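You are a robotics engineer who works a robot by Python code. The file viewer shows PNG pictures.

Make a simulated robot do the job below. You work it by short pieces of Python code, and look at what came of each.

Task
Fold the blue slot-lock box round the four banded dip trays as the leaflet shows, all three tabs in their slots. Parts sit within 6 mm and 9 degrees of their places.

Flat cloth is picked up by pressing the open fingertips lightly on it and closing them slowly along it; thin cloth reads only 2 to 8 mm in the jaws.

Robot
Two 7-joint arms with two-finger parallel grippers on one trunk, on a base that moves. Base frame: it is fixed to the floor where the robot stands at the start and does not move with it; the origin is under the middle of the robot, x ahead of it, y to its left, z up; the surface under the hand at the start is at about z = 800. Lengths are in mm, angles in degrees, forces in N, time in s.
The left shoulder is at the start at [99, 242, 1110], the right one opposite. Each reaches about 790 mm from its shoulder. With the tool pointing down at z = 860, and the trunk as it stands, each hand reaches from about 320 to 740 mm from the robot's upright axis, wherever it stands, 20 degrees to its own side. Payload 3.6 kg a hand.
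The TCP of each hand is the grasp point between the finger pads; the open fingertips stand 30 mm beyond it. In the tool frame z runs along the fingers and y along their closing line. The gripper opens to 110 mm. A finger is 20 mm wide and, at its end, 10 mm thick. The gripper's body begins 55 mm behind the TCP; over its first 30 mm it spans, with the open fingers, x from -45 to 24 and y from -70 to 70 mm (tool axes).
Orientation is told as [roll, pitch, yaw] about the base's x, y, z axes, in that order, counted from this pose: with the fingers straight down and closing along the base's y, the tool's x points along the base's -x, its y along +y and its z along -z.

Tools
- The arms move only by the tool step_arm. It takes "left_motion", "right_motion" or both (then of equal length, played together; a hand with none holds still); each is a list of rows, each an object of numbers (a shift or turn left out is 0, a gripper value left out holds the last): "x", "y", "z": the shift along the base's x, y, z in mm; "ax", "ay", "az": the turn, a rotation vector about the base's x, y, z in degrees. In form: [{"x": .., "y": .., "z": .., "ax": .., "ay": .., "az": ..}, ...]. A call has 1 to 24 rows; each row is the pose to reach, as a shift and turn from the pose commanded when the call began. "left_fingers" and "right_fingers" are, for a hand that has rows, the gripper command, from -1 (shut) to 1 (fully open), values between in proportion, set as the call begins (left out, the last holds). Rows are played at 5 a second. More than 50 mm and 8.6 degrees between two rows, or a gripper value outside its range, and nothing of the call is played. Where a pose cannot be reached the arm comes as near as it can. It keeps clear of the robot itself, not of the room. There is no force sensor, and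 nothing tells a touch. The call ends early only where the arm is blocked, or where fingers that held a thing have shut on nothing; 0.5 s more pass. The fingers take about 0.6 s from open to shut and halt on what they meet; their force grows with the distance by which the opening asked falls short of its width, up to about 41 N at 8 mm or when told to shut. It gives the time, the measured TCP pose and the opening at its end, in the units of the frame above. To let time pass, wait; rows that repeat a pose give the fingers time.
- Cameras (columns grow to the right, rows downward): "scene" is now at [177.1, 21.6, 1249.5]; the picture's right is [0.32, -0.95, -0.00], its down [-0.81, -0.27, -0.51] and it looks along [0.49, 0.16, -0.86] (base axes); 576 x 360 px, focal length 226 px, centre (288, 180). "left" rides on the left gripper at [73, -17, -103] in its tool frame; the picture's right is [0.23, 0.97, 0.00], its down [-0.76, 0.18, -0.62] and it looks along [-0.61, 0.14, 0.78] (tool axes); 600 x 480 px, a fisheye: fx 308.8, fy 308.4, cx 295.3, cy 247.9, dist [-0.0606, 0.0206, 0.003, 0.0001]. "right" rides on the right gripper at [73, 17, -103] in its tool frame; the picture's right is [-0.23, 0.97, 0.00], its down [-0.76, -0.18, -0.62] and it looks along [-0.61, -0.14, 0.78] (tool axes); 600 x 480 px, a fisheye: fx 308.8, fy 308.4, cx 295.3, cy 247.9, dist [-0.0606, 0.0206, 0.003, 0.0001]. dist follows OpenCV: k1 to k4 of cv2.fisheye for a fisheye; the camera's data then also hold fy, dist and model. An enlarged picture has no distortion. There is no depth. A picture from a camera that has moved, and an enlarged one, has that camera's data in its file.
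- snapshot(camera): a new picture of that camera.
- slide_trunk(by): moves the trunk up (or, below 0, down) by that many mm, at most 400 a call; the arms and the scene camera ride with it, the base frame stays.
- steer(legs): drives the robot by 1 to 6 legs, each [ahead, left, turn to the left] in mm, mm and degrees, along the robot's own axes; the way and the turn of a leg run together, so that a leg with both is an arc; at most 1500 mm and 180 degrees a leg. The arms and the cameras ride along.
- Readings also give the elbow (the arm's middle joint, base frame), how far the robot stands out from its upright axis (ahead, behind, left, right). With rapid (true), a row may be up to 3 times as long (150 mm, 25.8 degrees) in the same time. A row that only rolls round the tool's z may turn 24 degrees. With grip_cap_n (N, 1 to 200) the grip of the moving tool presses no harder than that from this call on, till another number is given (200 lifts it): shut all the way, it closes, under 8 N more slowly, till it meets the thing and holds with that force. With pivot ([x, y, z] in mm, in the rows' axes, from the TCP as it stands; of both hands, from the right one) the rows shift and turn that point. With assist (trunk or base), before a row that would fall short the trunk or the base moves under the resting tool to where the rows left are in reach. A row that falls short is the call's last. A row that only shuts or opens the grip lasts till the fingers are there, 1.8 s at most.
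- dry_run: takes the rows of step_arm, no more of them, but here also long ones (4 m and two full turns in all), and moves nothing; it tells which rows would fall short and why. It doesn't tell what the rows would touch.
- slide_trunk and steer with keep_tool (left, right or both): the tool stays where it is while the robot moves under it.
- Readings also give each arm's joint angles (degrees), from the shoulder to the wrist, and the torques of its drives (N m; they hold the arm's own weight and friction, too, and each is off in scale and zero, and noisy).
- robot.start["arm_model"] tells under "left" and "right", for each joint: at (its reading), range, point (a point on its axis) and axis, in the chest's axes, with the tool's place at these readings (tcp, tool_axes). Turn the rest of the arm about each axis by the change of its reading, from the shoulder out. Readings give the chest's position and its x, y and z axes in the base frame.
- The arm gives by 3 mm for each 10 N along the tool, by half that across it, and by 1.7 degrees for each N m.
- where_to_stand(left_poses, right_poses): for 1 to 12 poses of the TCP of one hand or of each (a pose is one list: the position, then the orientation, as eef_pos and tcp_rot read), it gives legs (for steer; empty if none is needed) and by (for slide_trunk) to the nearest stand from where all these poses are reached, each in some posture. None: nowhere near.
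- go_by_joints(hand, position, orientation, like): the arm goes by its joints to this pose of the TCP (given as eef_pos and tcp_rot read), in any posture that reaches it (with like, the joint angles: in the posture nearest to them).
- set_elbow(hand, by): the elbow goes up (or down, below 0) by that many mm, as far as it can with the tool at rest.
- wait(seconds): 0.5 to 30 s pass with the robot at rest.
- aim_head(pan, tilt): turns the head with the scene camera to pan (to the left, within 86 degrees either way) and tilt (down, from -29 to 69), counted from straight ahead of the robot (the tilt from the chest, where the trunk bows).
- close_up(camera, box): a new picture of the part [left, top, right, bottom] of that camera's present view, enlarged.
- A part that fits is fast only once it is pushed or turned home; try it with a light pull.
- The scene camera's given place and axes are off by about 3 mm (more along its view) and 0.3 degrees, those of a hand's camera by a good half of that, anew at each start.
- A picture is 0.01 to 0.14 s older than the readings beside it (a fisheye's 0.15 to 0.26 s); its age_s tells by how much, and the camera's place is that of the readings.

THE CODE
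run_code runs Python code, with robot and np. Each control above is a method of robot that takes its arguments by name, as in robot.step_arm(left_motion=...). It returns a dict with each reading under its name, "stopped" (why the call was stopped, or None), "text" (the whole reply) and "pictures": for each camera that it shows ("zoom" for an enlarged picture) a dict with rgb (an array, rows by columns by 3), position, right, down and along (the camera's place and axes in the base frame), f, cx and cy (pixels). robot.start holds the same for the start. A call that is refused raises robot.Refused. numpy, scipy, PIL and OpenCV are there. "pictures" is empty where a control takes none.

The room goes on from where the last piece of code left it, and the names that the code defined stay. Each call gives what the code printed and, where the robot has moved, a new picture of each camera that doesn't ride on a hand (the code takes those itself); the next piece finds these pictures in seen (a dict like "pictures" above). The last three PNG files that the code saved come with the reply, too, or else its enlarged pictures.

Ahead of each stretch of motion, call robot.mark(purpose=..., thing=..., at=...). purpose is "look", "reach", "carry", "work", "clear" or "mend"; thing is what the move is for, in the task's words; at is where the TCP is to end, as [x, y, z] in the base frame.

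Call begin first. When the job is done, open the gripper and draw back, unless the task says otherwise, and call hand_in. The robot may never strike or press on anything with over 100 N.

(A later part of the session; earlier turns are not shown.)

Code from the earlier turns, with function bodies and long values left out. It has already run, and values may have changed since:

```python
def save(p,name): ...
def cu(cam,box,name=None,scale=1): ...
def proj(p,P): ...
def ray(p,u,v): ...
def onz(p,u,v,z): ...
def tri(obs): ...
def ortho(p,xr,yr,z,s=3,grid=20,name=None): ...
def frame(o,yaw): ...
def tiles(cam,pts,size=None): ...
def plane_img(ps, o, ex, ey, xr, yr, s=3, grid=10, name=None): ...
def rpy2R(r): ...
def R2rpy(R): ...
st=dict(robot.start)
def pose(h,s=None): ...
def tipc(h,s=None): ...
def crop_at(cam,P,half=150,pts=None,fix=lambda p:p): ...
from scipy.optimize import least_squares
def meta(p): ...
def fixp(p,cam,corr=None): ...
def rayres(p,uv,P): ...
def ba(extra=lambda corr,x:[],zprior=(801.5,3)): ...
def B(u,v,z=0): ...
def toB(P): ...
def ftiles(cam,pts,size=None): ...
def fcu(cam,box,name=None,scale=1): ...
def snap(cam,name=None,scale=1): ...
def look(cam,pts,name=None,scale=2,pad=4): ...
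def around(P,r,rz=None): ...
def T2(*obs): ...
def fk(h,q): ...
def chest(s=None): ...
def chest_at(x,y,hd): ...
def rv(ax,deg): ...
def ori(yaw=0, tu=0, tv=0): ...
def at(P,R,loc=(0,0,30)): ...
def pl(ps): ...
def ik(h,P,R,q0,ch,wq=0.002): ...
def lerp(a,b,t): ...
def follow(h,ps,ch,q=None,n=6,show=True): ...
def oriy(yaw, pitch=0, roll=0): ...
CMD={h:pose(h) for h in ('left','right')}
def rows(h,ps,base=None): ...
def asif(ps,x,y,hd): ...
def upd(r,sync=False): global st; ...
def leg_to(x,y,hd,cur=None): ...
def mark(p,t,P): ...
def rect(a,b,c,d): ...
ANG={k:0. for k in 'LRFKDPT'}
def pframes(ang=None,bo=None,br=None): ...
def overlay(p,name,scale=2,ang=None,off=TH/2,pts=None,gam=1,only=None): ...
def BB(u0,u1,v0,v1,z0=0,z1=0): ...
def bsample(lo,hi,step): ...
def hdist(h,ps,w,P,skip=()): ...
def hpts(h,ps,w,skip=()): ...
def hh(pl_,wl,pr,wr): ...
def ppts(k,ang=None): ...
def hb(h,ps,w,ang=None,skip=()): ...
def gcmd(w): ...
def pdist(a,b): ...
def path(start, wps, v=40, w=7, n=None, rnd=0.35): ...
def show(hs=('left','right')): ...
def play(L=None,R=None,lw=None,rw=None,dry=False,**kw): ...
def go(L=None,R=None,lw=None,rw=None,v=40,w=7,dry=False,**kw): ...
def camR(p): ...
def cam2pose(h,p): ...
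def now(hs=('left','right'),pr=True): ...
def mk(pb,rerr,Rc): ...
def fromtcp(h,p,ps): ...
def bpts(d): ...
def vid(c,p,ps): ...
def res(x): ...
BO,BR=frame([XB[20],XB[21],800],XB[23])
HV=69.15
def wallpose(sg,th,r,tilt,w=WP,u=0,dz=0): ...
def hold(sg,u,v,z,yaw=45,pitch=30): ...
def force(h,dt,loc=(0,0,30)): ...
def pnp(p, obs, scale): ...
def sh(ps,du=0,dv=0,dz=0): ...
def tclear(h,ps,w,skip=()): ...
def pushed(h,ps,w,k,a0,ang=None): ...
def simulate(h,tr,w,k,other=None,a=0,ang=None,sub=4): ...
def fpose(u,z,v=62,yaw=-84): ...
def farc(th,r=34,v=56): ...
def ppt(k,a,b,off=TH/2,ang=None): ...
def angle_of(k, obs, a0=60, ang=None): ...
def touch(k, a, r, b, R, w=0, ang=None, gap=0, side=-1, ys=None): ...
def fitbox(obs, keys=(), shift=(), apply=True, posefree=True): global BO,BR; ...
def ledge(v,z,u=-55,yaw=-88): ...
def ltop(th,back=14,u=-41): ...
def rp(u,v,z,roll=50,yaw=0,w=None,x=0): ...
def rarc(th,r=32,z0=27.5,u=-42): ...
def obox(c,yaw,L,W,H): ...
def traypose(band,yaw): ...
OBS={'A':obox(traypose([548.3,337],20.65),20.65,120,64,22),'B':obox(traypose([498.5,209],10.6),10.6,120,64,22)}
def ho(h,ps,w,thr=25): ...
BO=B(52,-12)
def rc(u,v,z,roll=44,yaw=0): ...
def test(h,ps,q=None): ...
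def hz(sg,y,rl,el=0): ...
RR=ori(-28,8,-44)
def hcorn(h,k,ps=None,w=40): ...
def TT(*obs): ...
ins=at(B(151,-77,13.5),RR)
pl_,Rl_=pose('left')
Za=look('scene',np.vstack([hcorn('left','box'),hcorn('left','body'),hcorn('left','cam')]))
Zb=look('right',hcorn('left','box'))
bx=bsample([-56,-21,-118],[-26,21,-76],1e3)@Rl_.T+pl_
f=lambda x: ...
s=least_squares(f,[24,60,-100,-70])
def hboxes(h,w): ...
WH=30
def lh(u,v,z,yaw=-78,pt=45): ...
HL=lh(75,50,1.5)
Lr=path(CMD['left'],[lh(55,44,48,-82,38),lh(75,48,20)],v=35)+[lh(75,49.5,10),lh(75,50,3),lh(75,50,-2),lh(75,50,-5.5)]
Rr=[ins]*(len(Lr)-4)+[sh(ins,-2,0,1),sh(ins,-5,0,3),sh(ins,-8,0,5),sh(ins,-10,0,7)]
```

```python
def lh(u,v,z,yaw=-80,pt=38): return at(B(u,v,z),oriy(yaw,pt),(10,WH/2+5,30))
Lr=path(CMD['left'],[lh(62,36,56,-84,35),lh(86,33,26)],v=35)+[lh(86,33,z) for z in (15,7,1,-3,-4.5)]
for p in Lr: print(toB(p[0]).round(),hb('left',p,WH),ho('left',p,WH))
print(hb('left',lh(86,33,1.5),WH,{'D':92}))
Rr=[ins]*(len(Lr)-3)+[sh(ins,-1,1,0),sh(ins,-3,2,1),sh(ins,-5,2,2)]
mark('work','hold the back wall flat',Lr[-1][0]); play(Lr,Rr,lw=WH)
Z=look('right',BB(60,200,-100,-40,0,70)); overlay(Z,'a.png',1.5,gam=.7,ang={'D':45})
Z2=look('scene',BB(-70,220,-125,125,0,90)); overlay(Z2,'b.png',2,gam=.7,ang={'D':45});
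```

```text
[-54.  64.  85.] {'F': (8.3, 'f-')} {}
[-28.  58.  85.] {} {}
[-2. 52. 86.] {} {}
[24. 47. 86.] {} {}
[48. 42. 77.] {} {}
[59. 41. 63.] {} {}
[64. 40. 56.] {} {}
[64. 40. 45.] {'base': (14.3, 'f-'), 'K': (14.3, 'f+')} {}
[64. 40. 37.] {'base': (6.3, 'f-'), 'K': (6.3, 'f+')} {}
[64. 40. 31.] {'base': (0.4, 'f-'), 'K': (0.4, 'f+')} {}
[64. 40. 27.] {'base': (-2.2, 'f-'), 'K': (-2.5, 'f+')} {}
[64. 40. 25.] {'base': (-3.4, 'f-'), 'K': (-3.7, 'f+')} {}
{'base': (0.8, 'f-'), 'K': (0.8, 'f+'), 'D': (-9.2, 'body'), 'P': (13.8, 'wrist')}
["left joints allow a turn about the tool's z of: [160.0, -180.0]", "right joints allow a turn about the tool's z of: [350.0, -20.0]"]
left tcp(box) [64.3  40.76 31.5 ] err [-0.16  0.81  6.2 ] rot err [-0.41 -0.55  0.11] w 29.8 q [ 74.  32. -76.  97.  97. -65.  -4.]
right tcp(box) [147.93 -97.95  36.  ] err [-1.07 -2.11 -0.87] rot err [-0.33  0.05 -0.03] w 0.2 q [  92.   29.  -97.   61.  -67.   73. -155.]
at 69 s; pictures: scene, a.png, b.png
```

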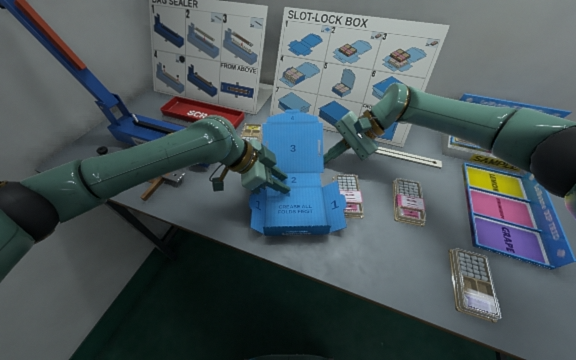

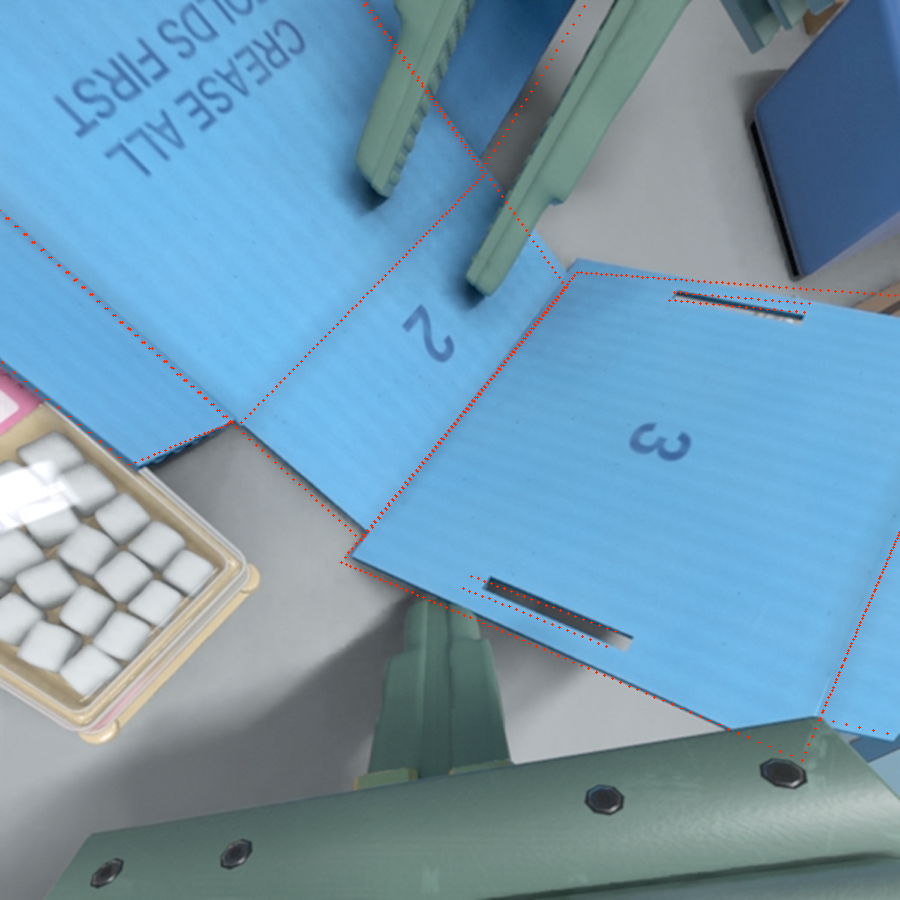

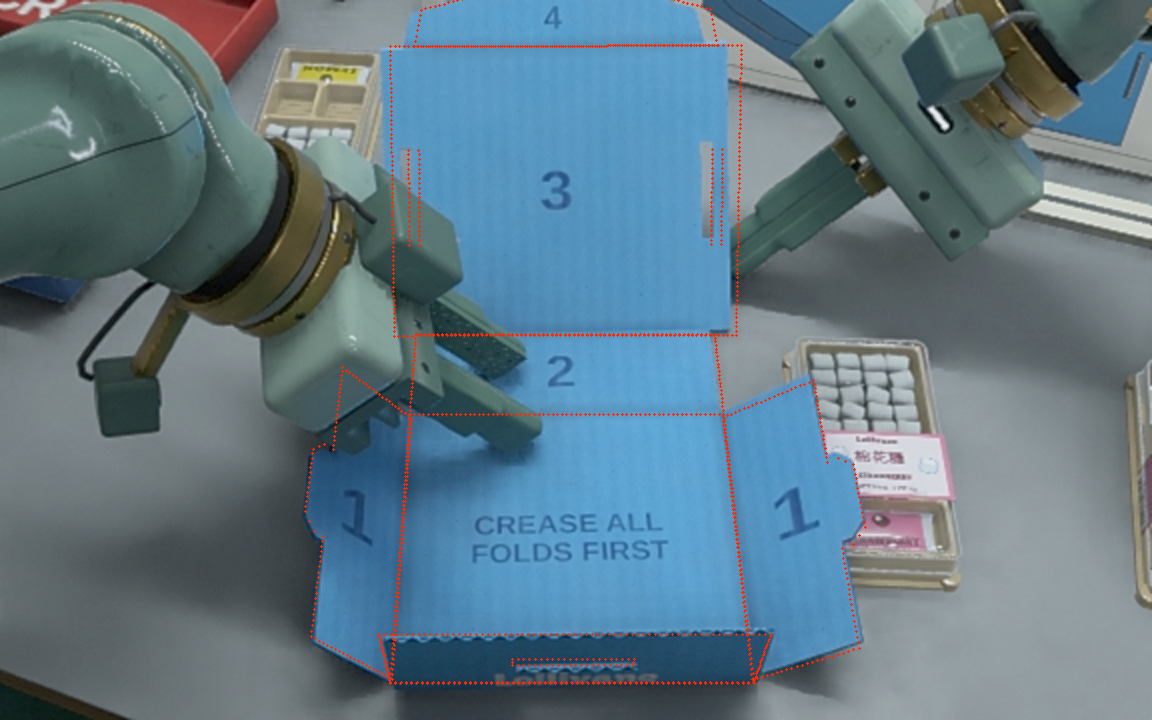

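```python
ANG['D']=43
fitbox([(Z2,2,'L',(44.2,61.8,.75),(315,639)),(Z2,2,'R',(44.2,-61.8,.75),(861,641)),(Z2,2,'R',(44.2,61.8,.75),(809,374)),(Z2,2,'D',(0,-79.1,.75),(729,330)),(Z2,2,'D',(131.1,79.1,.75),(381,47)),(Z2,2,'D',(131.1,-79.1,.75),(728,43)),(Z2,2,'F',(44.6,HV,.75),(773,629)),(Z2,2,'F',(44.6,-HV,.75),(383,636)),
 (Z,1.5,'D',(0,-79.1,.75),(352,554)),(Z,1.5,'D',(0,79.1,.75),(577,260)),(Z,1.5,'K',(0,-HV,.75),(242,423))],('L','R','D','F'),shift=('right',))
for a in (78,82,86): print(a,hb('left',pose('left'),WH,{'D':a}))
st1=[touch('D',a,r,b,RR,gap=-1) for a,r,b in ((44,40,-75),(57,39,-73),(70,39,-69),(79,39,-66),(82,39,-66))]
ease=[touch('D',a,r,b,RR) for a,r,b in ((72,39,-67),(55,39,-71),(42,39,-74))]
simulate('right',st1,0,'D',a=30)
for p in ease: print(pushed('right',p,0,'D',30))
H2=lh(22,33,1.5)
for a in (120,130,136,142): print(a,hb('left',H2,WH,{'D':a}))
H2=lh(5,33,1.5)
for a in (120,130,136,142): print(a,hb('left',H2,WH,{'D':a}))
```

```text
shift [1.26 0.41 0.  ] yaw 26.16 {'L': 54.6, 'R': 36.1, 'D': 43.5, 'F': 86.3} cam [[ 2.27 -0.73 -0.27]] res mm [0.15 0.41 0.21 0.38 0.73 0.27 0.23 0.42 0.7  0.16 0.59]
78 {'base': (0.9, 'f-'), 'K': (1.3, 'f+'), 'D': (10.3, 'body')}
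82 {'base': (0.9, 'f-'), 'K': (1.3, 'f+'), 'D': (4.4, 'body')}
86 {'base': (0.9, 'f-'), 'K': (1.3, 'f+'), 'D': (-1.3, 'body')}
[147. -96.  44.] D 55 table 12.5 {'D': (0.9, 'F+')} 
[142. -94.  49.] D 62 table 17.8 {'D': (0.8, 'f-')} 
[136. -90.  55.] D 75 table 23.4 {'D': (1.3, 'f-')} 
[132. -87.  58.] D 82 table 26.7 {'D': (1.0, 'f-')} 
[130. -87.  59.] D 85 table 27.7 {'D': (1.1, 'f-')} 
30
61
54
120 {'base': (0.8, 'f+'), 'D': (-2.0, 'up'), 'P': (11.0, 'up')}
130 {'base': (0.8, 'f+'), 'D': (-11.7, 'body'), 'P': (-1.9, 'box')}
136 {'base': (0.8, 'f+'), 'D': (-14.1, 'body'), 'P': (-8.3, 'box')}
142 {'base': (0.8, 'f+'), 'D': (-7.7, 'body'), 'P': (-6.2, 'body')}
120 {'base': (0.8, 'f+'), 'D': (9.6, 'up'), 'P': (14.8, 'up')}
130 {'base': (0.8, 'f+'), 'D': (-6.1, 'body'), 'P': (3.7, 'body')}
136 {'base': (0.8, 'f+'), 'D': (-11.8, 'body'), 'P': (-3.4, 'body')}
142 {'base': (0.8, 'f+'), 'D': (-5.9, 'body'), 'P': (-4.4, 'body')}
at 69 s; pictures: none, as the robot has not moved
```

```python
st1=[touch('D',a,r,b,RR,gap=-1) for a,r,b in ((44,40,-75),(57,39,-73),(70,39,-70),(78,39,-68),(80,39,-68))]
ease=[touch('D',a,r,b,RR) for a,r,b in ((68,40,-68),(48,43,-69),(34,46,-70))]
print(hb('right',ease[-1],0,{'D':50}),ho('right',ease[-1],0))
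mark('work','crease the lid',st1[-1][0]); play(R=st1+ease)
c=CMD['left']; H2=lh(-5,33,-4.5,-90)
Lr=path(c,[sh(c,-2,0,17),lh(-3,33,13,-90)],v=35)+[lh(-5,33,3,-90),lh(-5,33,-2,-90),H2]
for p in Lr: print(toB(p[0]).round(),hb('left',p,WH,{'D':52}))
```

```text
{'D': (2.2, 'F+')} {'A': (15.7, 'body')}
["right joints allow a turn about the tool's z of: [350.0, -10.0]"]
right tcp(box) [154.2  -90.33  40.6 ] err [-1.49  0.57  1.25] rot err [-0.13  0.08  0.08] w 0.2 q [  93.   26.  -99.   57.  -64.   74. -156.]
[62. 38. 39.] {'base': (8.9, 'f-'), 'K': (8.9, 'f+')}
[34. 40. 42.] {'base': (11.9, 'f+'), 'K': (12.3, 'f+')}
[ 6. 42. 43.] {'base': (12.1, 'f-')}
[-13.  43.  43.] {'base': (12.2, 'f-')}
[-23.  44.  43.] {'base': (12.3, 'f-'), 'F': (13.3, 'F-')}
[-25.  44.  33.] {'base': (2.4, 'f+'), 'F': (10.7, 'F-')}
[-25.  44.  28.] {'base': (-1.6, 'f-'), 'L': (12.8, 'body'), 'F': (10.4, 'F-')}
[-25.  44.  25.] {'base': (-3.6, 'f+'), 'L': (10.6, 'body'), 'F': (10.2, 'F-')}
at 71 s; pictures: scene
```

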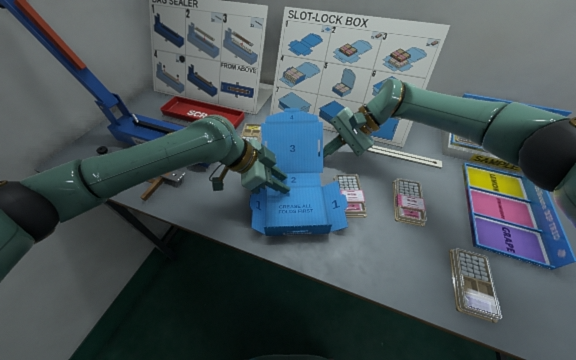

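```python
Z2=look('scene',BB(-70,220,-125,125,0,110)); overlay(Z2,'a.png',2,gam=.7,ang={'D':47})
mark('work','hold the base',H2[0]); play(Lr)
Z2=look('scene',BB(-70,220,-125,125,0,110)); overlay(Z2,'b.png',2,gam=.7,ang={'D':47})
Z=look('right',BB(60,200,-100,-40,0,70)); overlay(Z,'c.png',1.5,gam=.7,ang={'D':47});
```

```text
["left joints allow a turn about the tool's z of: [170.0, -170.0]"]
left tcp(box) [-25.    44.06  31.5 ] err [0.   0.47 6.2 ] rot err [-0.4  -0.08 -0.1 ] w 30.0 q [ 72.  38. -78. 114.  95. -66.  -2.]
at 73 s; pictures: scene, a.png, b.png, c.png
```

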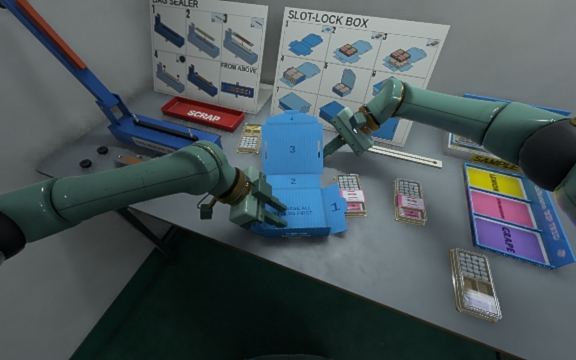

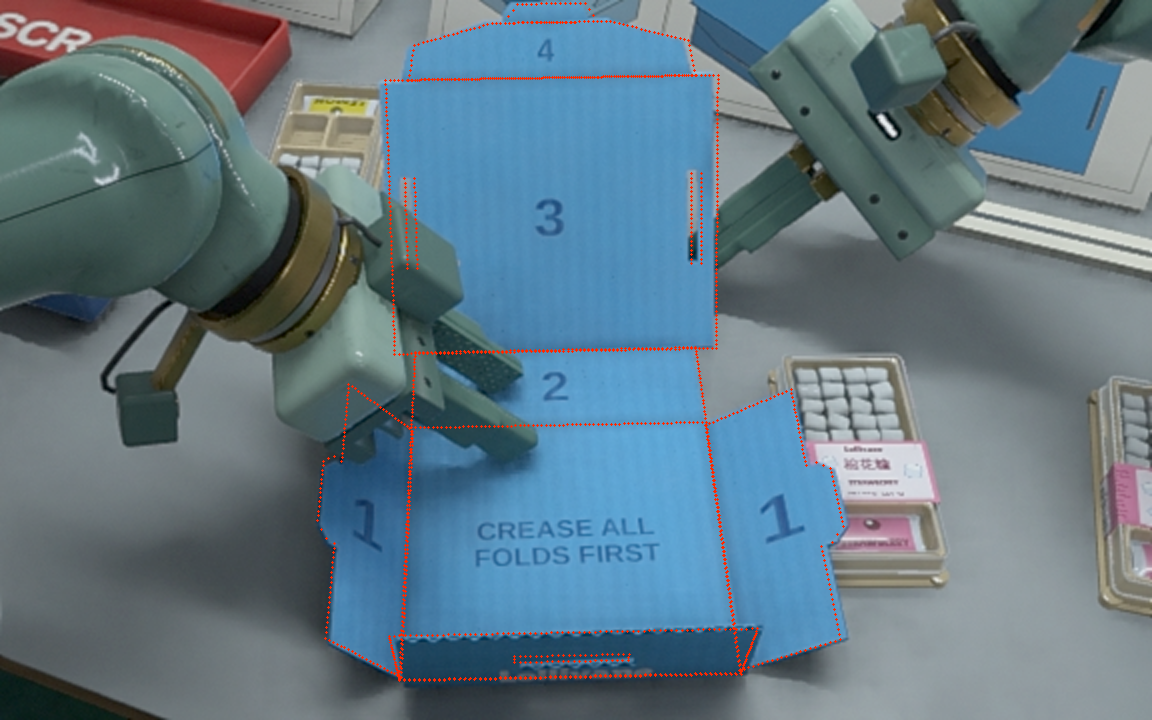

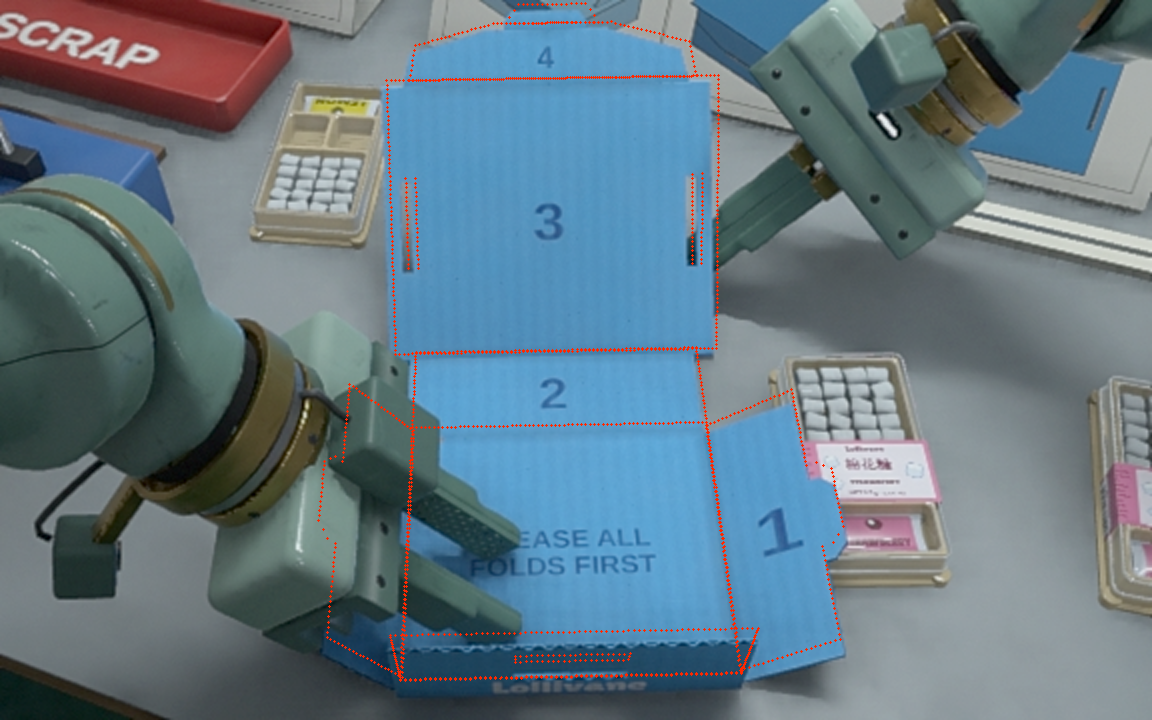

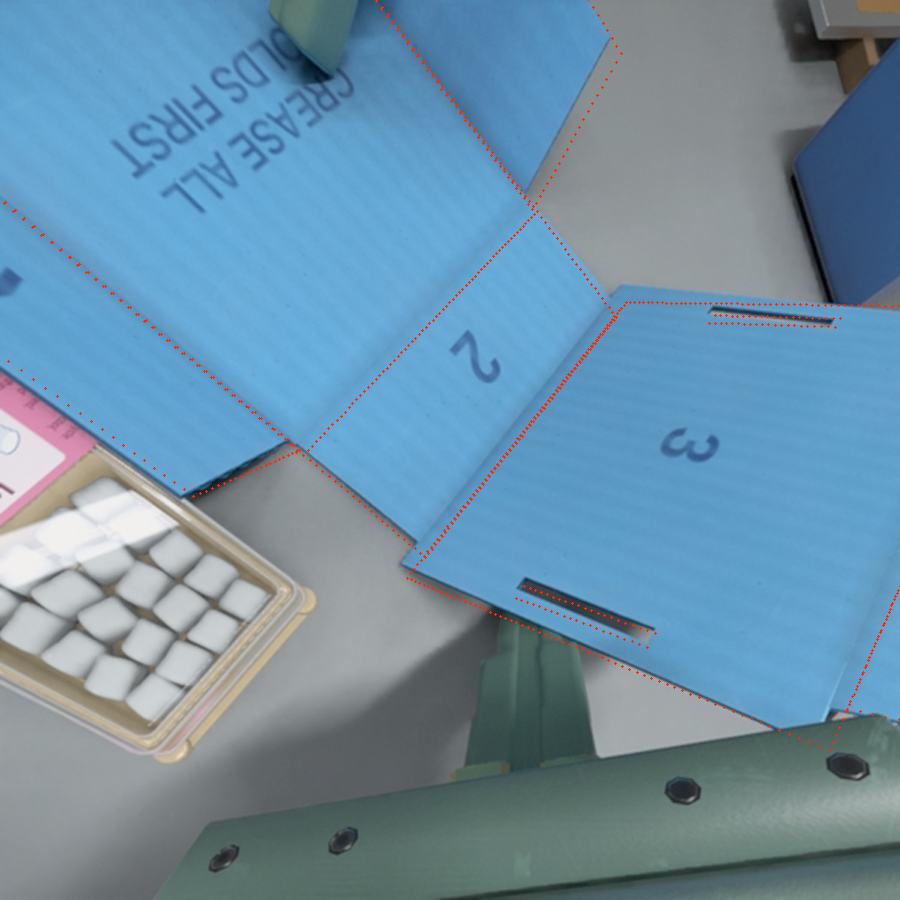

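```python
fitbox([(Z2,2,'L',(44.2,61.8,.75),(323,653)),(Z2,2,'R',(44.2,-61.8,.75),(845,654)),(Z2,2,'R',(44.2,61.8,.75),(790,403)),(Z2,2,'D',(0,-79.1,.75),(712,353)),(Z2,2,'D',(131.1,79.1,.75),(385,87)),(Z2,2,'D',(131.1,-79.1,.75),(710,82)),(Z2,2,'F',(44.6,HV,.75),(757,639)),
 (Z,1.5,'D',(0,-79.1,.75),(402,562)),(Z,1.5,'D',(0,79.1,.75),(624,286)),(Z,1.5,'K',(0,-HV,.75),(288,439)),(Z,1.5,'L',(44.2,-61.8,.75),(611,39))],('L','R','D','F','K'),shift=('right',))
ANG['K']=0
st2=[touch('D',a,r,b,RR,gap=-1) for a,r,b in ((42,45,-72),(54,42,-71),(68,39,-70),(82,36,-69),(96,34,-67),(109,33,-64),(120,33,-60),(127,33,-56))]
simulate('right',st2,0,'D',a=40)
for a in (125,130,135): print(a,hb('left',pose('left'),WH,{'D':a}))
```

```text
shift [-5.54  1.69  0.  ] yaw 26.42 {'L': 54.7, 'R': 31.7, 'D': 36.5, 'F': 87.4, 'K': 3.9} cam [[-0.61  0.48  0.78]] res mm [0.48 0.81 1.01 1.13 0.92 0.12 0.3  0.86 0.74 1.41 0.47]
[151. -93.  46.] D 55 table 14.5 {'D': (1.8, 'F+')} 
[145. -92.  50.] D 61 table 18.9 {'D': (1.1, 'F+')} 
[137. -91.  54.] D 73 table 22.6 {'D': (1.0, 'f-')} 
[129. -90.  56.] D 84 table 24.7 {'D': (0.8, 'f-')} 
[121. -88.  57.] D 99 table 26.0 {'D': (0.9, 'f-')} 
[113. -85.  57.] D 112 table 26.1 {'D': (1.0, 'f-')} 
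[105. -81.  56.] D 122 table 25.1 {'D': (0.9, 'f-')} 
[100. -77.  55.] D 129 table 23.6 {'D': (0.8, 'f-')} 
125 {'base': (1.0, 'f-'), 'D': (-4.7, 'up'), 'P': (3.0, 'up')}
130 {'base': (1.0, 'f-'), 'D': (-9.7, 'body'), 'P': (-0.2, 'body')}
135 {'base': (1.0, 'f-'), 'D': (-14.5, 'body'), 'P': (-5.0, 'body')}
at 73 s; pictures: none, as the robot has not moved
```

```python
def rot_about(ps,loc,axis,deg):
    P=ps[0]+ps[1]@np.array(loc,float); R=rv(axis,deg)@ps[1]; return at(P,R,loc)
Hn=sh(H2,0,0,6)
for d in (8,10):
    Ht=rot_about(Hn,(10,0,30),-Hn[1][:,1],d); print(d,R2rpy(BR.T@Ht[1]),tclear('left',Ht,WH,skip=('f+','f-','F+','F-')),ho('left',Ht,WH))
    for a in (125,130,135,140): print(a,hb('left',Ht,WH,{'D':a}))
```

```text
8 [  0.   -46.   -90.25] 18.6 {}
125 {'base': (1.0, 'f-'), 'L': (5.8, 'body'), 'D': (4.2, 'up')}
130 {'base': (1.0, 'f-'), 'L': (5.8, 'body'), 'D': (-2.8, 'body'), 'P': (12.9, 'body')}
135 {'base': (1.0, 'f-'), 'L': (5.8, 'body'), 'D': (-6.4, 'body'), 'P': (7.3, 'box')}
140 {'base': (1.0, 'f-'), 'L': (5.8, 'body'), 'D': (-6.3, 'body'), 'P': (-0.3, 'box')}
10 [  0.   -48.   -90.25] 13.3 {}
125 {'base': (1.0, 'f-'), 'L': (4.1, 'body'), 'D': (7.0, 'body')}
130 {'base': (1.0, 'f-'), 'L': (4.1, 'body'), 'D': (-0.9, 'body')}
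135 {'base': (1.0, 'f-'), 'L': (4.1, 'body'), 'D': (-4.5, 'body'), 'P': (7.3, 'box')}
140 {'base': (1.0, 'f-'), 'L': (4.1, 'body'), 'D': (-4.3, 'body'), 'P': (1.3, 'box')}
at 73 s; pictures: none, as the robot has not moved
```

```python
st2[-1]=touch('D',124,33,-57,RR,gap=-1); st2[-2]=touch('D',119,33,-60,RR,gap=-1)
Lr=[rot_about(H2,(10,0,30),-H2[1][:,1],d) for d in (1,2.5,4.5,6.5,8,9)]
mark('work','crease the lid',st2[-1][0]); play(Lr,st2)
Z2=look('scene',BB(-70,130,-125,125,0,110)); overlay(Z2,'b.png',2,gam=.7,ang={'D':124})
Z=look('right',BB(20,130,-100,-40,0,70)); overlay(Z,'c.png',1.5,gam=.7,ang={'D':124}); print(st['right_joint torques'])
```

```text
["left joints allow a turn about the tool's z of: [160.0, -190.0]", "right joints allow a turn about the tool's z of: [340.0, -30.0]"]
left tcp(box) [-19.87  45.98  29.2 ] err [-0.61 -0.53  5.93] rot err [-0.6  -0.2  -0.14] w 30.0 q [ 65.  42. -74. 114.  97. -56. -15.]
right tcp(box) [102.59 -79.73  57.4 ] err [ 0.25 -1.81  1.81] rot err [-0.25 -0.19 -0.02] w 0.2 q [  95.   36.  -99.   80.  -68.   62. -140.]
[14.23, -0.67, 5.59, 2.25, 1.11, 0.51, -0.12]
at 75 s; pictures: scene, b.png, c.png
```

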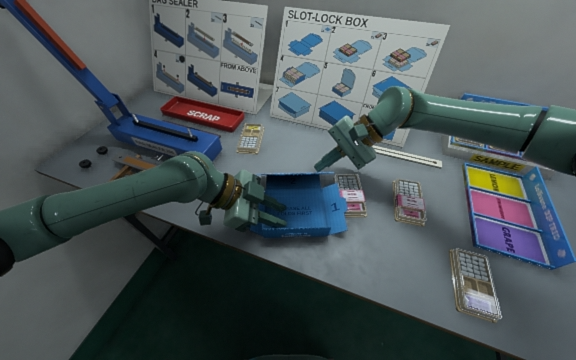

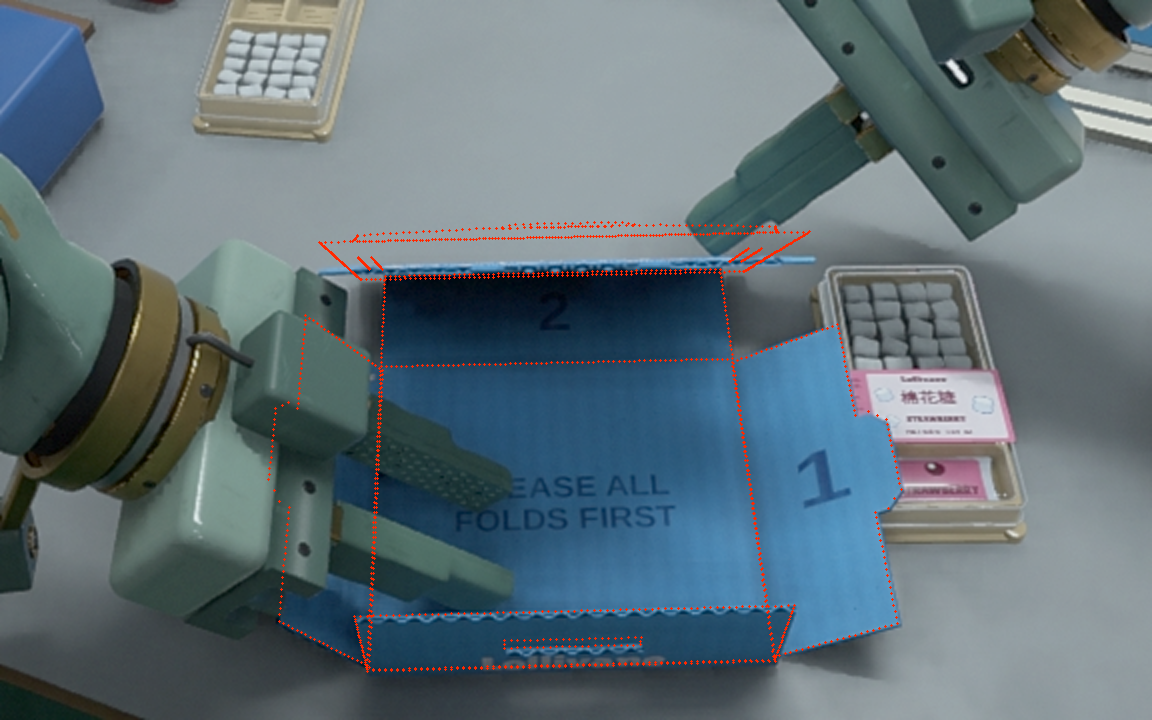

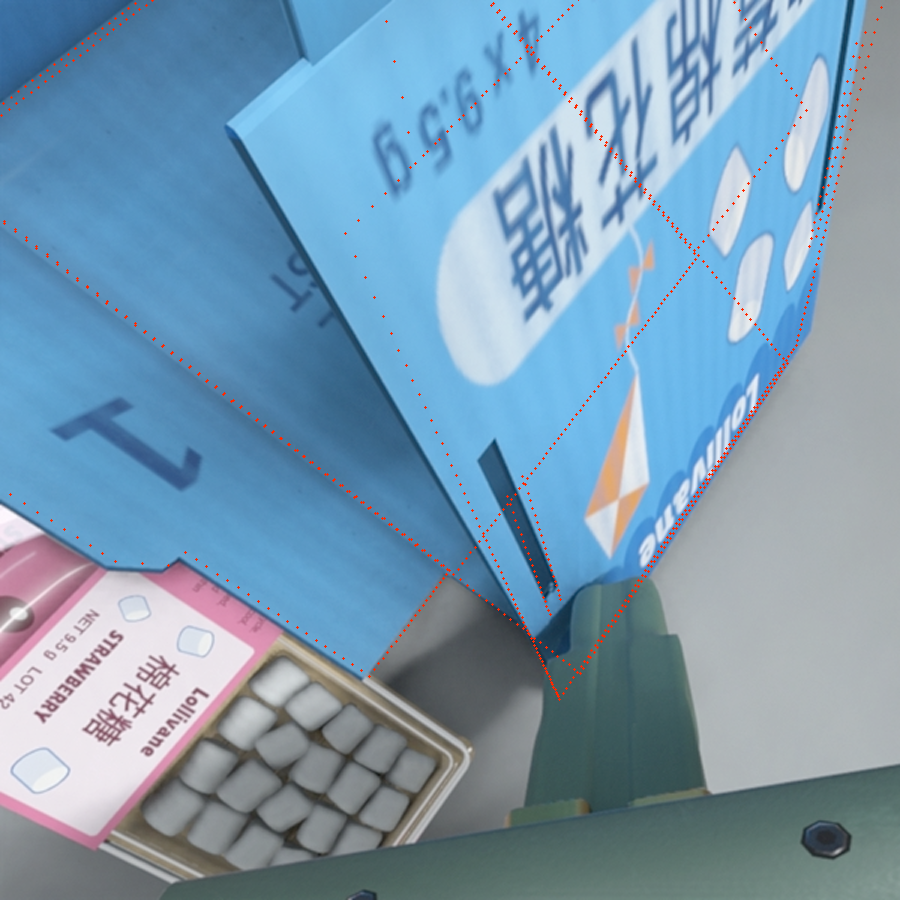

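```python
c=CMD['left']
Lr=[sh(c,-1,8,15),sh(c,-2,36,44),sh(c,0,66,72),sh(c,6,88,92),sh(c,12,98,102)]
st3=[touch('D',a,r,b,RR,gap=-1) for a,r,b in ((125,33,-57),(134,33,-57),(146,33,-57),(157,33,-57),(164,33,-57),(168,33,-57))]
for p,a in zip(Lr,(131,140,150,160,166)): print(hb('left',p,WH,{'D':a}),ho('left',p,WH))
print([ho('right',p,0) for p in st3])
mark('work','crease the lid',st3[-1][0]); play(Lr,st3); T2_=np.array(st['right_joint torques']); print(T2_)
Z2=look('scene',BB(-70,130,-125,125,0,50)); overlay(Z2,'b.png',2,gam=.7,ang={'D':168},off=-.75)
Z=look('left',BB(-60,115,-80,110,0,45)); overlay(Z,'c.png',1.5,gam=.7,ang={'D':168},off=-.75)
Z3=look('right',BB(-30,130,-100,-40,0,30)); overlay(Z3,'a.png',1.5,gam=.7,ang={'D':168},off=-.75);
```

```text
{'base': (9.8, 'f-'), 'D': (0.1, 'body'), 'P': (12.7, 'body')} {}
{'D': (5.1, 'F+'), 'P': (12.6, 'F+')} {}
{'D': (14.1, 'f+')} {}
{} {}
{} {}
[{}, {}, {'A': (22.8, 'body')}, {'A': (17.8, 'body')}, {'A': (14.7, 'body')}, {'A': (12.9, 'body')}]
["left joints allow a turn about the tool's z of: [200.0, -240.0]", "right joints allow a turn about the tool's z of: [340.0, -30.0]"]
left tcp(box) [ -5.94 143.24 124.8 ] err [ 1.32 -1.27 -0.47] rot err [-0.   -0.07 -0.19] w 30.0 q [ 74.  58. -66. 120. 122. -67. -20.]
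right tcp(box) [ 80.54 -79.16  36.2 ] err [-0.59 -1.24 -0.67] rot err [-0.21  0.12  0.23] w 0.2 q [  93.   38. -100.   86.  -69.   58. -137.]
[15.13  0.68  6.63 -0.03  0.64 -0.09 -0.21]
at 77 s; pictures: scene, b.png, c.png, a.png
```

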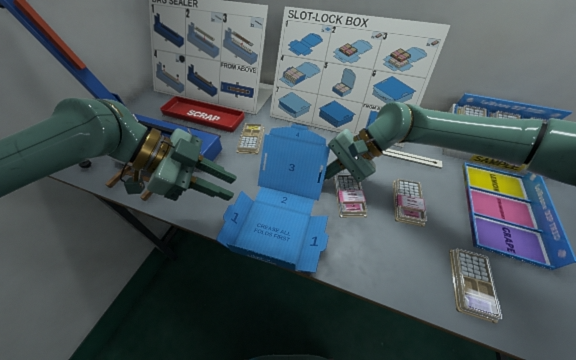

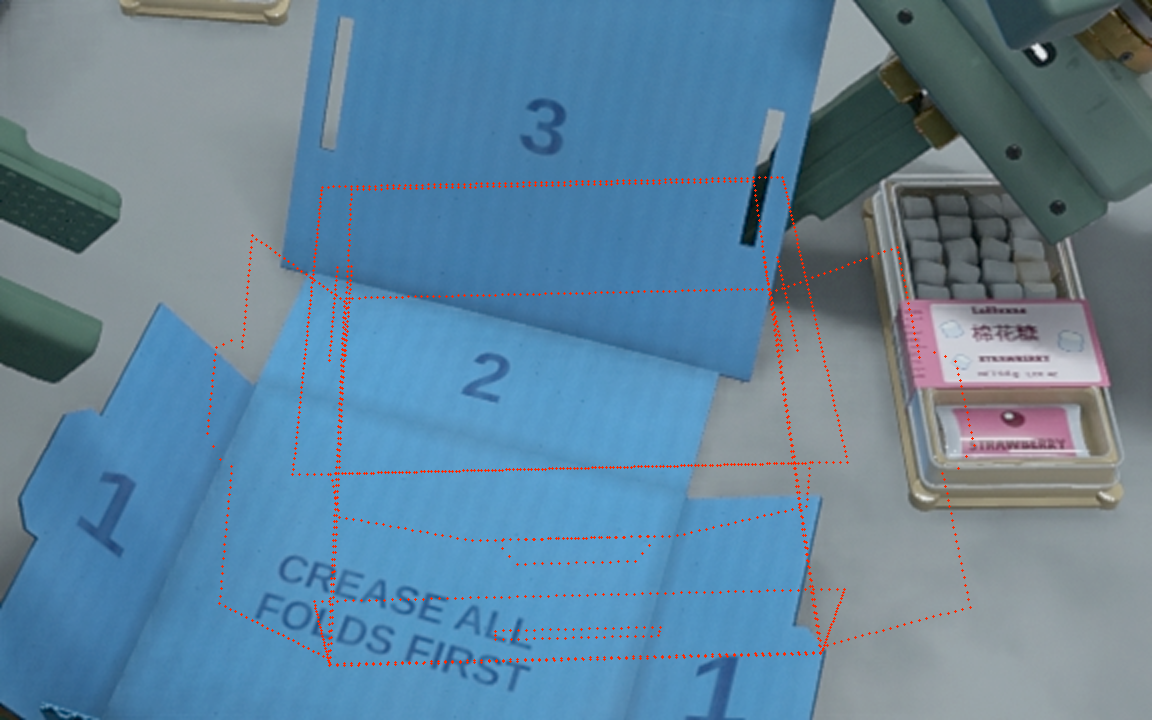

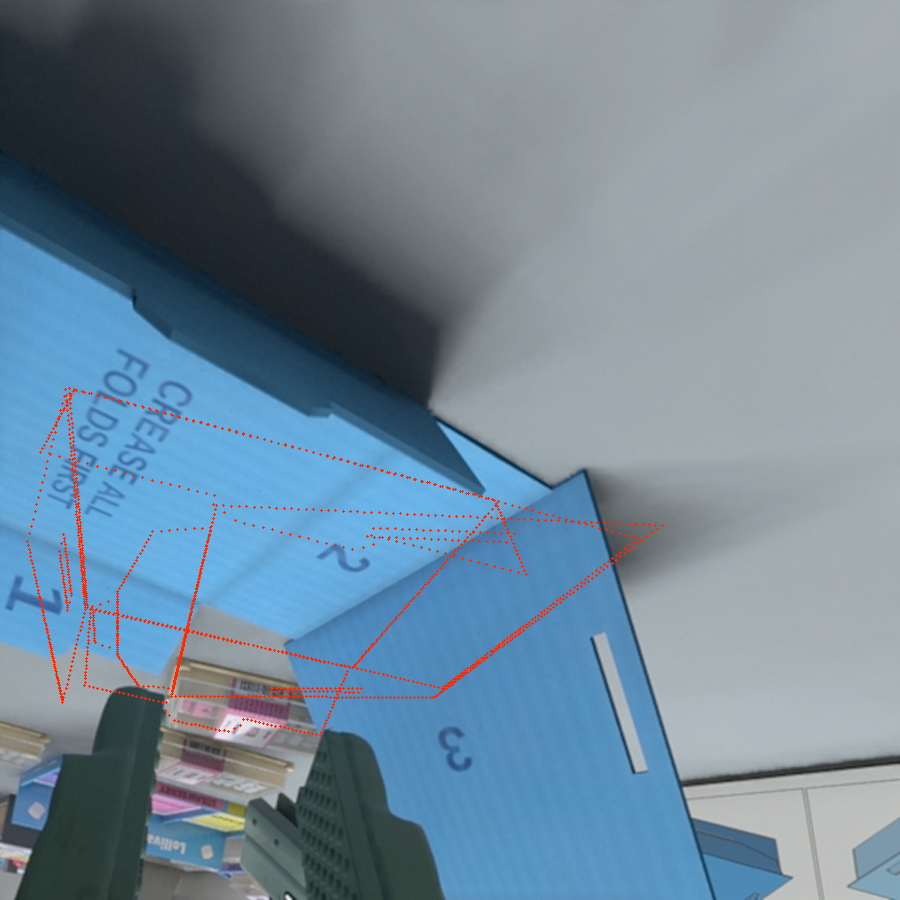

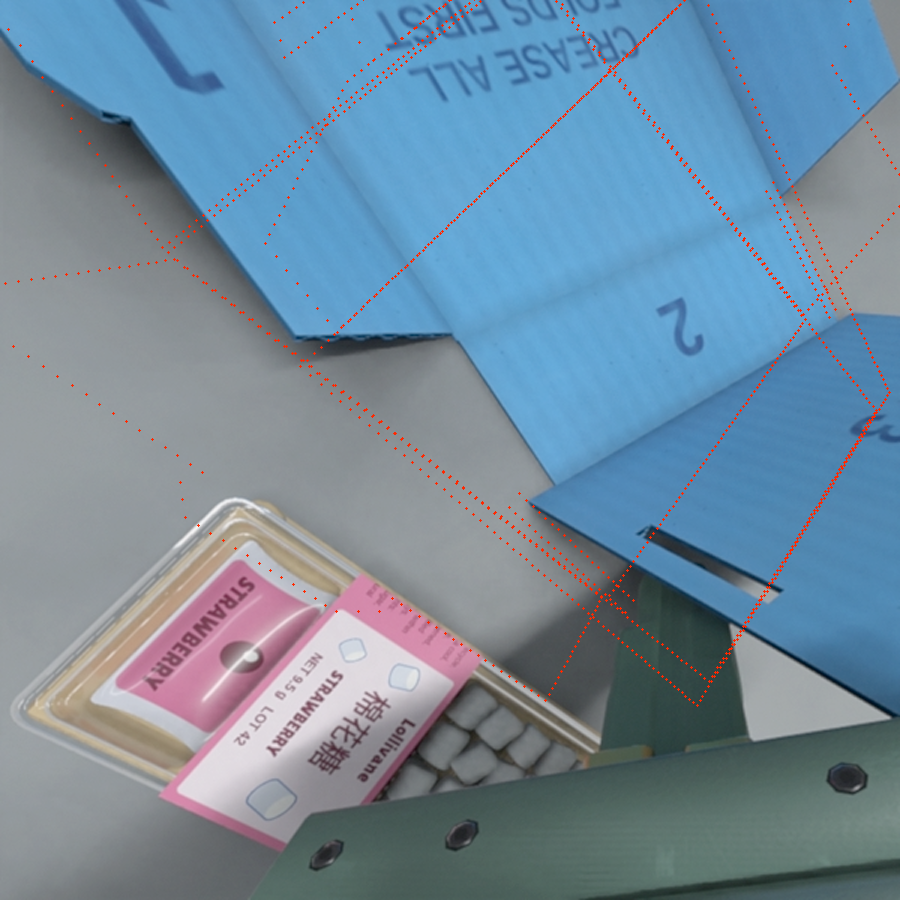

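```python
BO2,BR2=BO.copy(),BR.copy()
BO,BR=frame(B(-45,38),10); ANG['D']=62; ANG['R']=35
Z2=look('scene',BB(-80,200,-125,125,0,130)); overlay(Z2,'b.png',2,gam=.7,only=[]);
```

```text
at 77 s; pictures: b.png
```

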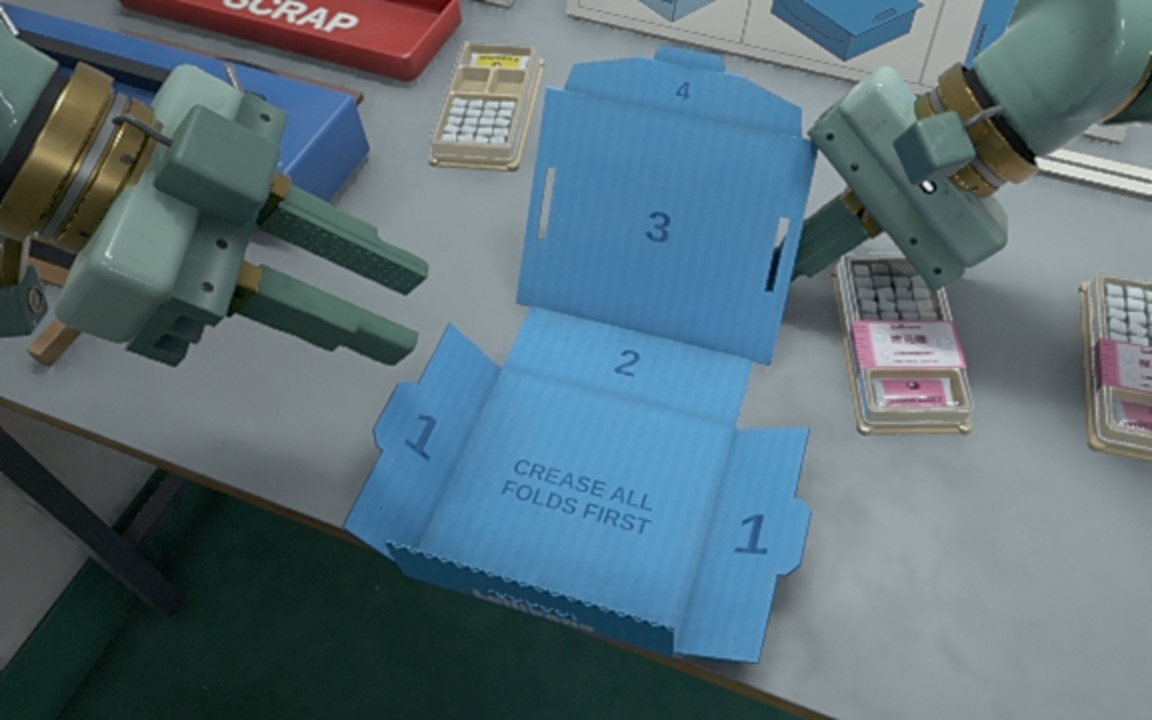

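```python
fitbox([(Z2,2,'L',(44.2,61.8,.75),(345,524)),(Z2,2,'L',(44.2,-61.8,.75),(451,323)),(Z2,2,'R',(44.2,-61.8,.75),(759,661)),(Z2,2,'R',(44.2,61.8,.75),(807,428)),(Z2,2,'D',(0,-79.1,.75),(770,363)),(Z2,2,'D',(0,79.1,.75),(516,301)),(Z2,2,'D',(131.1,79.1,.75),(546,88)),(Z2,2,'D',(131.1,-79.1,.75),(816,141)),(Z2,2,'F',(44.6,HV,.75),(674,627)),(Z2,2,'F',(44.6,-HV,.75),(387,540)),
 (Z,1.5,'D',(0,79.1,.75),(582,470)),(Z,1.5,'D',(0,-79.1,.75),(284,645)),(Z3,1.5,'D',(0,-79.1,.75),(529,501)),(Z3,1.5,'K',(0,-HV,.75),(456,338))],('L','R','D','F','K'),shift=('right','left'))
def mkpin(b=-40,r=27,pt=40): return at(ppt('F',r,b,0),BR@rv([0,1,0],ANG['F']-90)@BR.T@oriy(-90,pt))
pin3=mkpin(); tr=path(CMD['left'],[sh(pin3,0,20,36),pin3],v=35)
for p in tr: print(toB(p[0]).round(),hb('left',p,24))
play(tr,dry=True)
```

```text
shift [-9.13 10.17  0.  ] yaw 8.46 {'L': 54.9, 'R': 27.6, 'D': 53.2, 'F': 86.3, 'K': -0.8} cam [[ 0.12  1.73  0.38]
 [ 0.55  1.24 -0.3 ]] res mm [0.53 0.68 0.27 1.16 0.79 1.3  0.8  1.64 0.32 0.85 0.23 0.07 0.18 0.37]
[  0.  99. 119.] {}
[-24.  92. 107.] {}
[-49.  85.  95.] {}
[-66.  74.  77.] {'F': (10.3, 'f-')}
[-67.  64.  59.] {'F': (11.4, 'f-')}
[-67.  59.  51.] {'F': (12.0, 'F-')}
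6 rows; every row is in reach
at 77 s; pictures: scene
```

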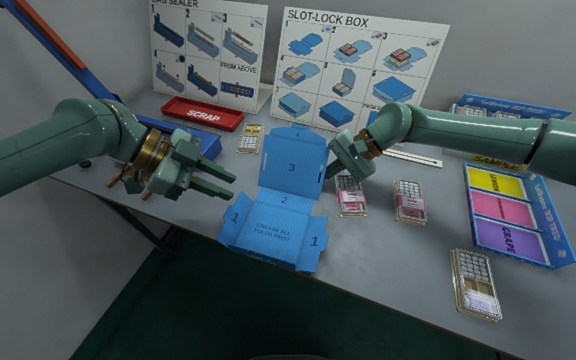

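```python
mark('mend','front wall of the box',pin3[0]); play(tr,lw=24); play([pin3],lw=0)
Z2=look('scene',BB(-80,200,-125,125,0,130)); overlay(Z2,'b.png',2,gam=.7)
BO3,BR3=BO.copy(),BR.copy()
BO,BR=frame(BO2,25.0); ANG.update(R=35,K=0,D=54)
def moved(ps,f0,f1): T=f1[1]@f0[1].T; return (f1[0]+T@(ps[0]-f0[0]),T@ps[1])
pin4=moved(pin3,(BO3,BR3),(BO,BR)); RR=ori(-28,8,-44)
r0=touch('D',40,46,-71,RR)
n=7; Lr=path(pin3,[sh(pin4,0,0,.5)],n=n); Rr=path(CMD['right'],[r0],n=n-1); Rr=[sh(p,0,0,4) for p in Rr]+[r0]
sv=(BO,BR)
for l,r in zip(Lr,Rr):
    T=l[1]@pin3[1].T; BO,BR=l[0]+T@(BO3-pin3[0]),T@BR3
    print(hb('right',r,0),ho('right',r,0),min(np.linalg.norm(ppts('R')[:,None]-OBS['A'][None],axis=2).min(),99).round(1))
BO,BR=sv
for a in (130,140,150,160,171): print(a,hb('left',pin4,1,{'D':a}))
play(Lr,Rr,dry=True)
```

```text
["left joints allow a turn about the tool's z of: [150.0, -240.0]"]
left tcp(box) [-67.7   58.59  50.8 ] err [-1.03 -0.69  0.18] rot err [ 0.2   0.06 -0.17] w 23.6 q [ 65.  57. -72. 130. 110. -70. -27.]
["left joints allow a turn about the tool's z of: [150.0, -240.0]"]
left tcp(box) [-67.37  58.75  51.2 ] err [-0.71 -0.54  0.58] rot err [ 0.2   0.13 -0.14] w 1.3 q [ 65.  57. -72. 130. 110. -70. -26.]
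Traceback (most recent call last):
  File "code90", line 13, in <module>
    print(hb('right',r,0),ho('right',r,0),min(np.linalg.norm(ppts('R')[:,None]-OBS['A'][None],axis=2).min(),99).round(1))
                                          ^^^^^^^^^^^^^^^^^^^^^^^^^^^^^^^^^^^^^^^^^^^^^^^^^^^^^^^^^^^^^^^^^^^^^^^^^^^
AttributeError: 'int' object has no attribute 'round'
at 79 s; pictures: scene, b.png
```

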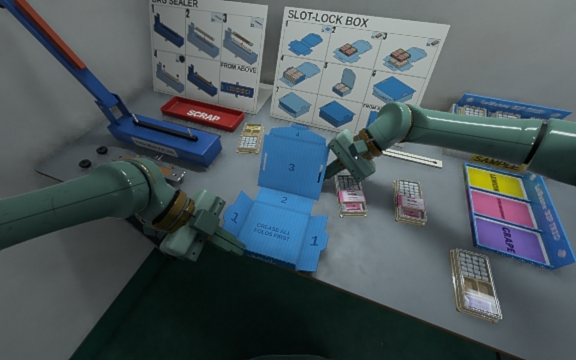

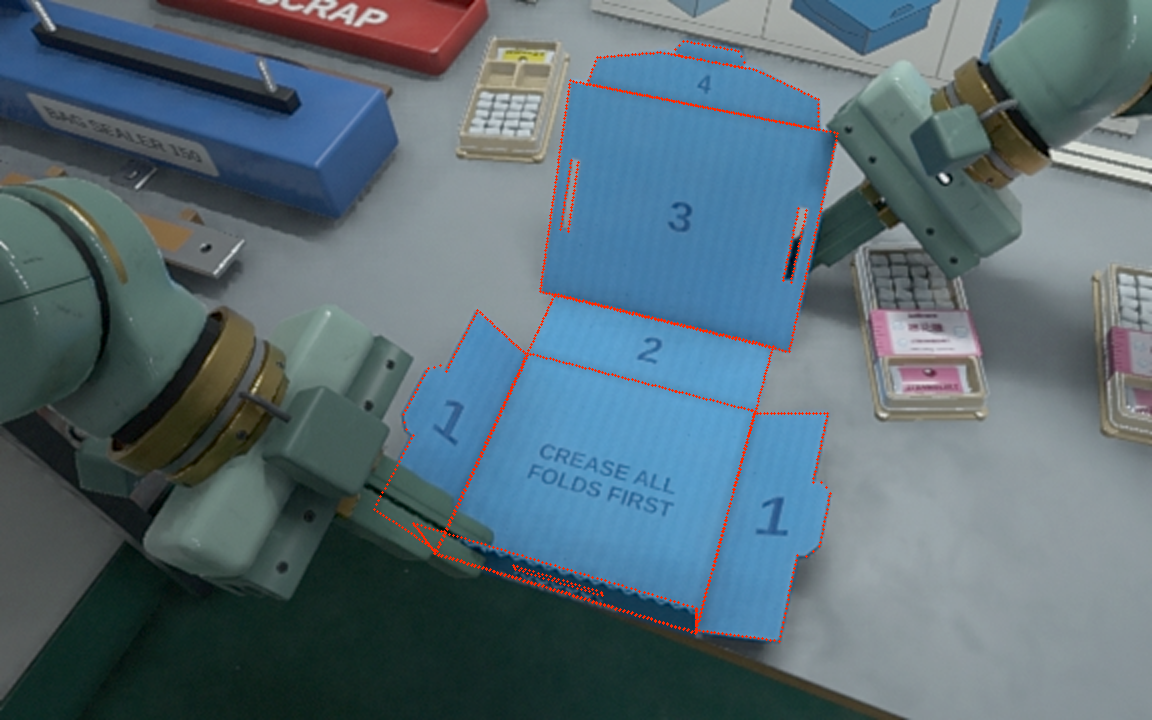

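```python
BO,BR=sv; ANG['R']=28
for l,r in zip(Lr,Rr):
    T=l[1]@pin3[1].T; BO,BR=l[0]+T@(BO3-pin3[0]),T@BR3
    print(hb('right',r,0),ho('right',r,0),round(np.linalg.norm(ppts('R')[:,None]-OBS['A'][None],axis=2).min(),1))
BO,BR=sv
for a in (130,140,150,160,171): print(a,hb('left',pin4,1,{'D':a}))
play(Lr,Rr,dry=True)
```

```text
{'D': (4.6, 'body'), 'P': (7.5, 'body')} {'A': (17.9, 'body')} 102.3
{'D': (7.7, 'body'), 'P': (10.7, 'body')} {'A': (19.4, 'body')} 85.3
{'D': (8.2, 'F+'), 'P': (14.5, 'body')} {'A': (21.0, 'body')} 69.1
{'D': (9.2, 'F+')} {'A': (22.7, 'body')} 54.0
{'D': (6.8, 'F+')} {'A': (23.7, 'body')} 40.8
{'D': (4.3, 'F+')} {'A': (24.1, 'body')} 33.7
{'D': (3.0, 'F+')} {'A': (20.1, 'body')} 31.1
130 {'F': (0.5, 'F-')}
140 {'F': (0.5, 'F-')}
150 {'F': (0.5, 'F-')}
160 {'F': (0.5, 'F-')}
171 {'F': (0.5, 'F-'), 'P': (12.8, 'f+')}
7 rows; every row is in reach
at 79 s; pictures: scene
```

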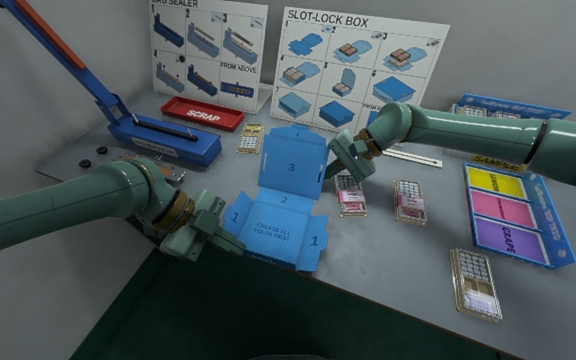

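```python
Lr[-1]=sh(pin4,0,0,-.7)
mark('mend','blank back to its place',pin4[0]); play(Lr,Rr)
st2=[touch('D',a,r,b,RR,gap=-1) for a,r,b in ((52,43,-71),(66,40,-70),(81,36,-69),(96,33,-67),(110,31,-64),(124,31,-62),(134,31,-62))]
mark('work','crease the lid',st2[-1][0]); play(R=st2)
Z2=look('scene',BB(-70,130,-125,125,0,110)); overlay(Z2,'b.png',2,gam=.7,ang={'D':136},off=-.75)
Z=look('left',BB(-20,115,-80,110,0,60)); overlay(Z,'a.png',1.5,gam=.7,ang={'D':136})
Z3=look('right',BB(20,130,-100,-40,0,70)); overlay(Z3,'c.png',1.5,gam=.7,ang={'D':136},off=-.75); print(st['right_joint torques'])
```

```text
["left joints allow a turn about the tool's z of: [170.0, -170.0]", "right joints allow a turn about the tool's z of: [350.0, -20.0]"]
left tcp(box) [-66.9   60.37  50.  ] err [-0.23  1.09  0.08] rot err [ 0.09 -0.09 -0.09] w 1.2 q [ 66.  45. -74. 128.  88. -67.   3.]
right tcp(box) [152.84 -93.07  42.8 ] err [-1.13 -1.23 -1.23] rot err [-0.21  0.11  0.09] w 0.2 q [  93.   29.  -99.   61.  -65.   72. -154.]
["right joints allow a turn about the tool's z of: [340.0, -30.0]"]
right tcp(box) [ 98.12 -83.11  51.8 ] err [ 0.53 -0.27  0.79] rot err [-0.21 -0.11 -0.16] w 0.2 q [  94.   38. -100.   83.  -68.   62. -140.]
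[14.97, 0.36, 6.34, 1.37, 0.94, 0.3, -0.16]
at 83 s; pictures: scene, b.png, a.png, c.png
```

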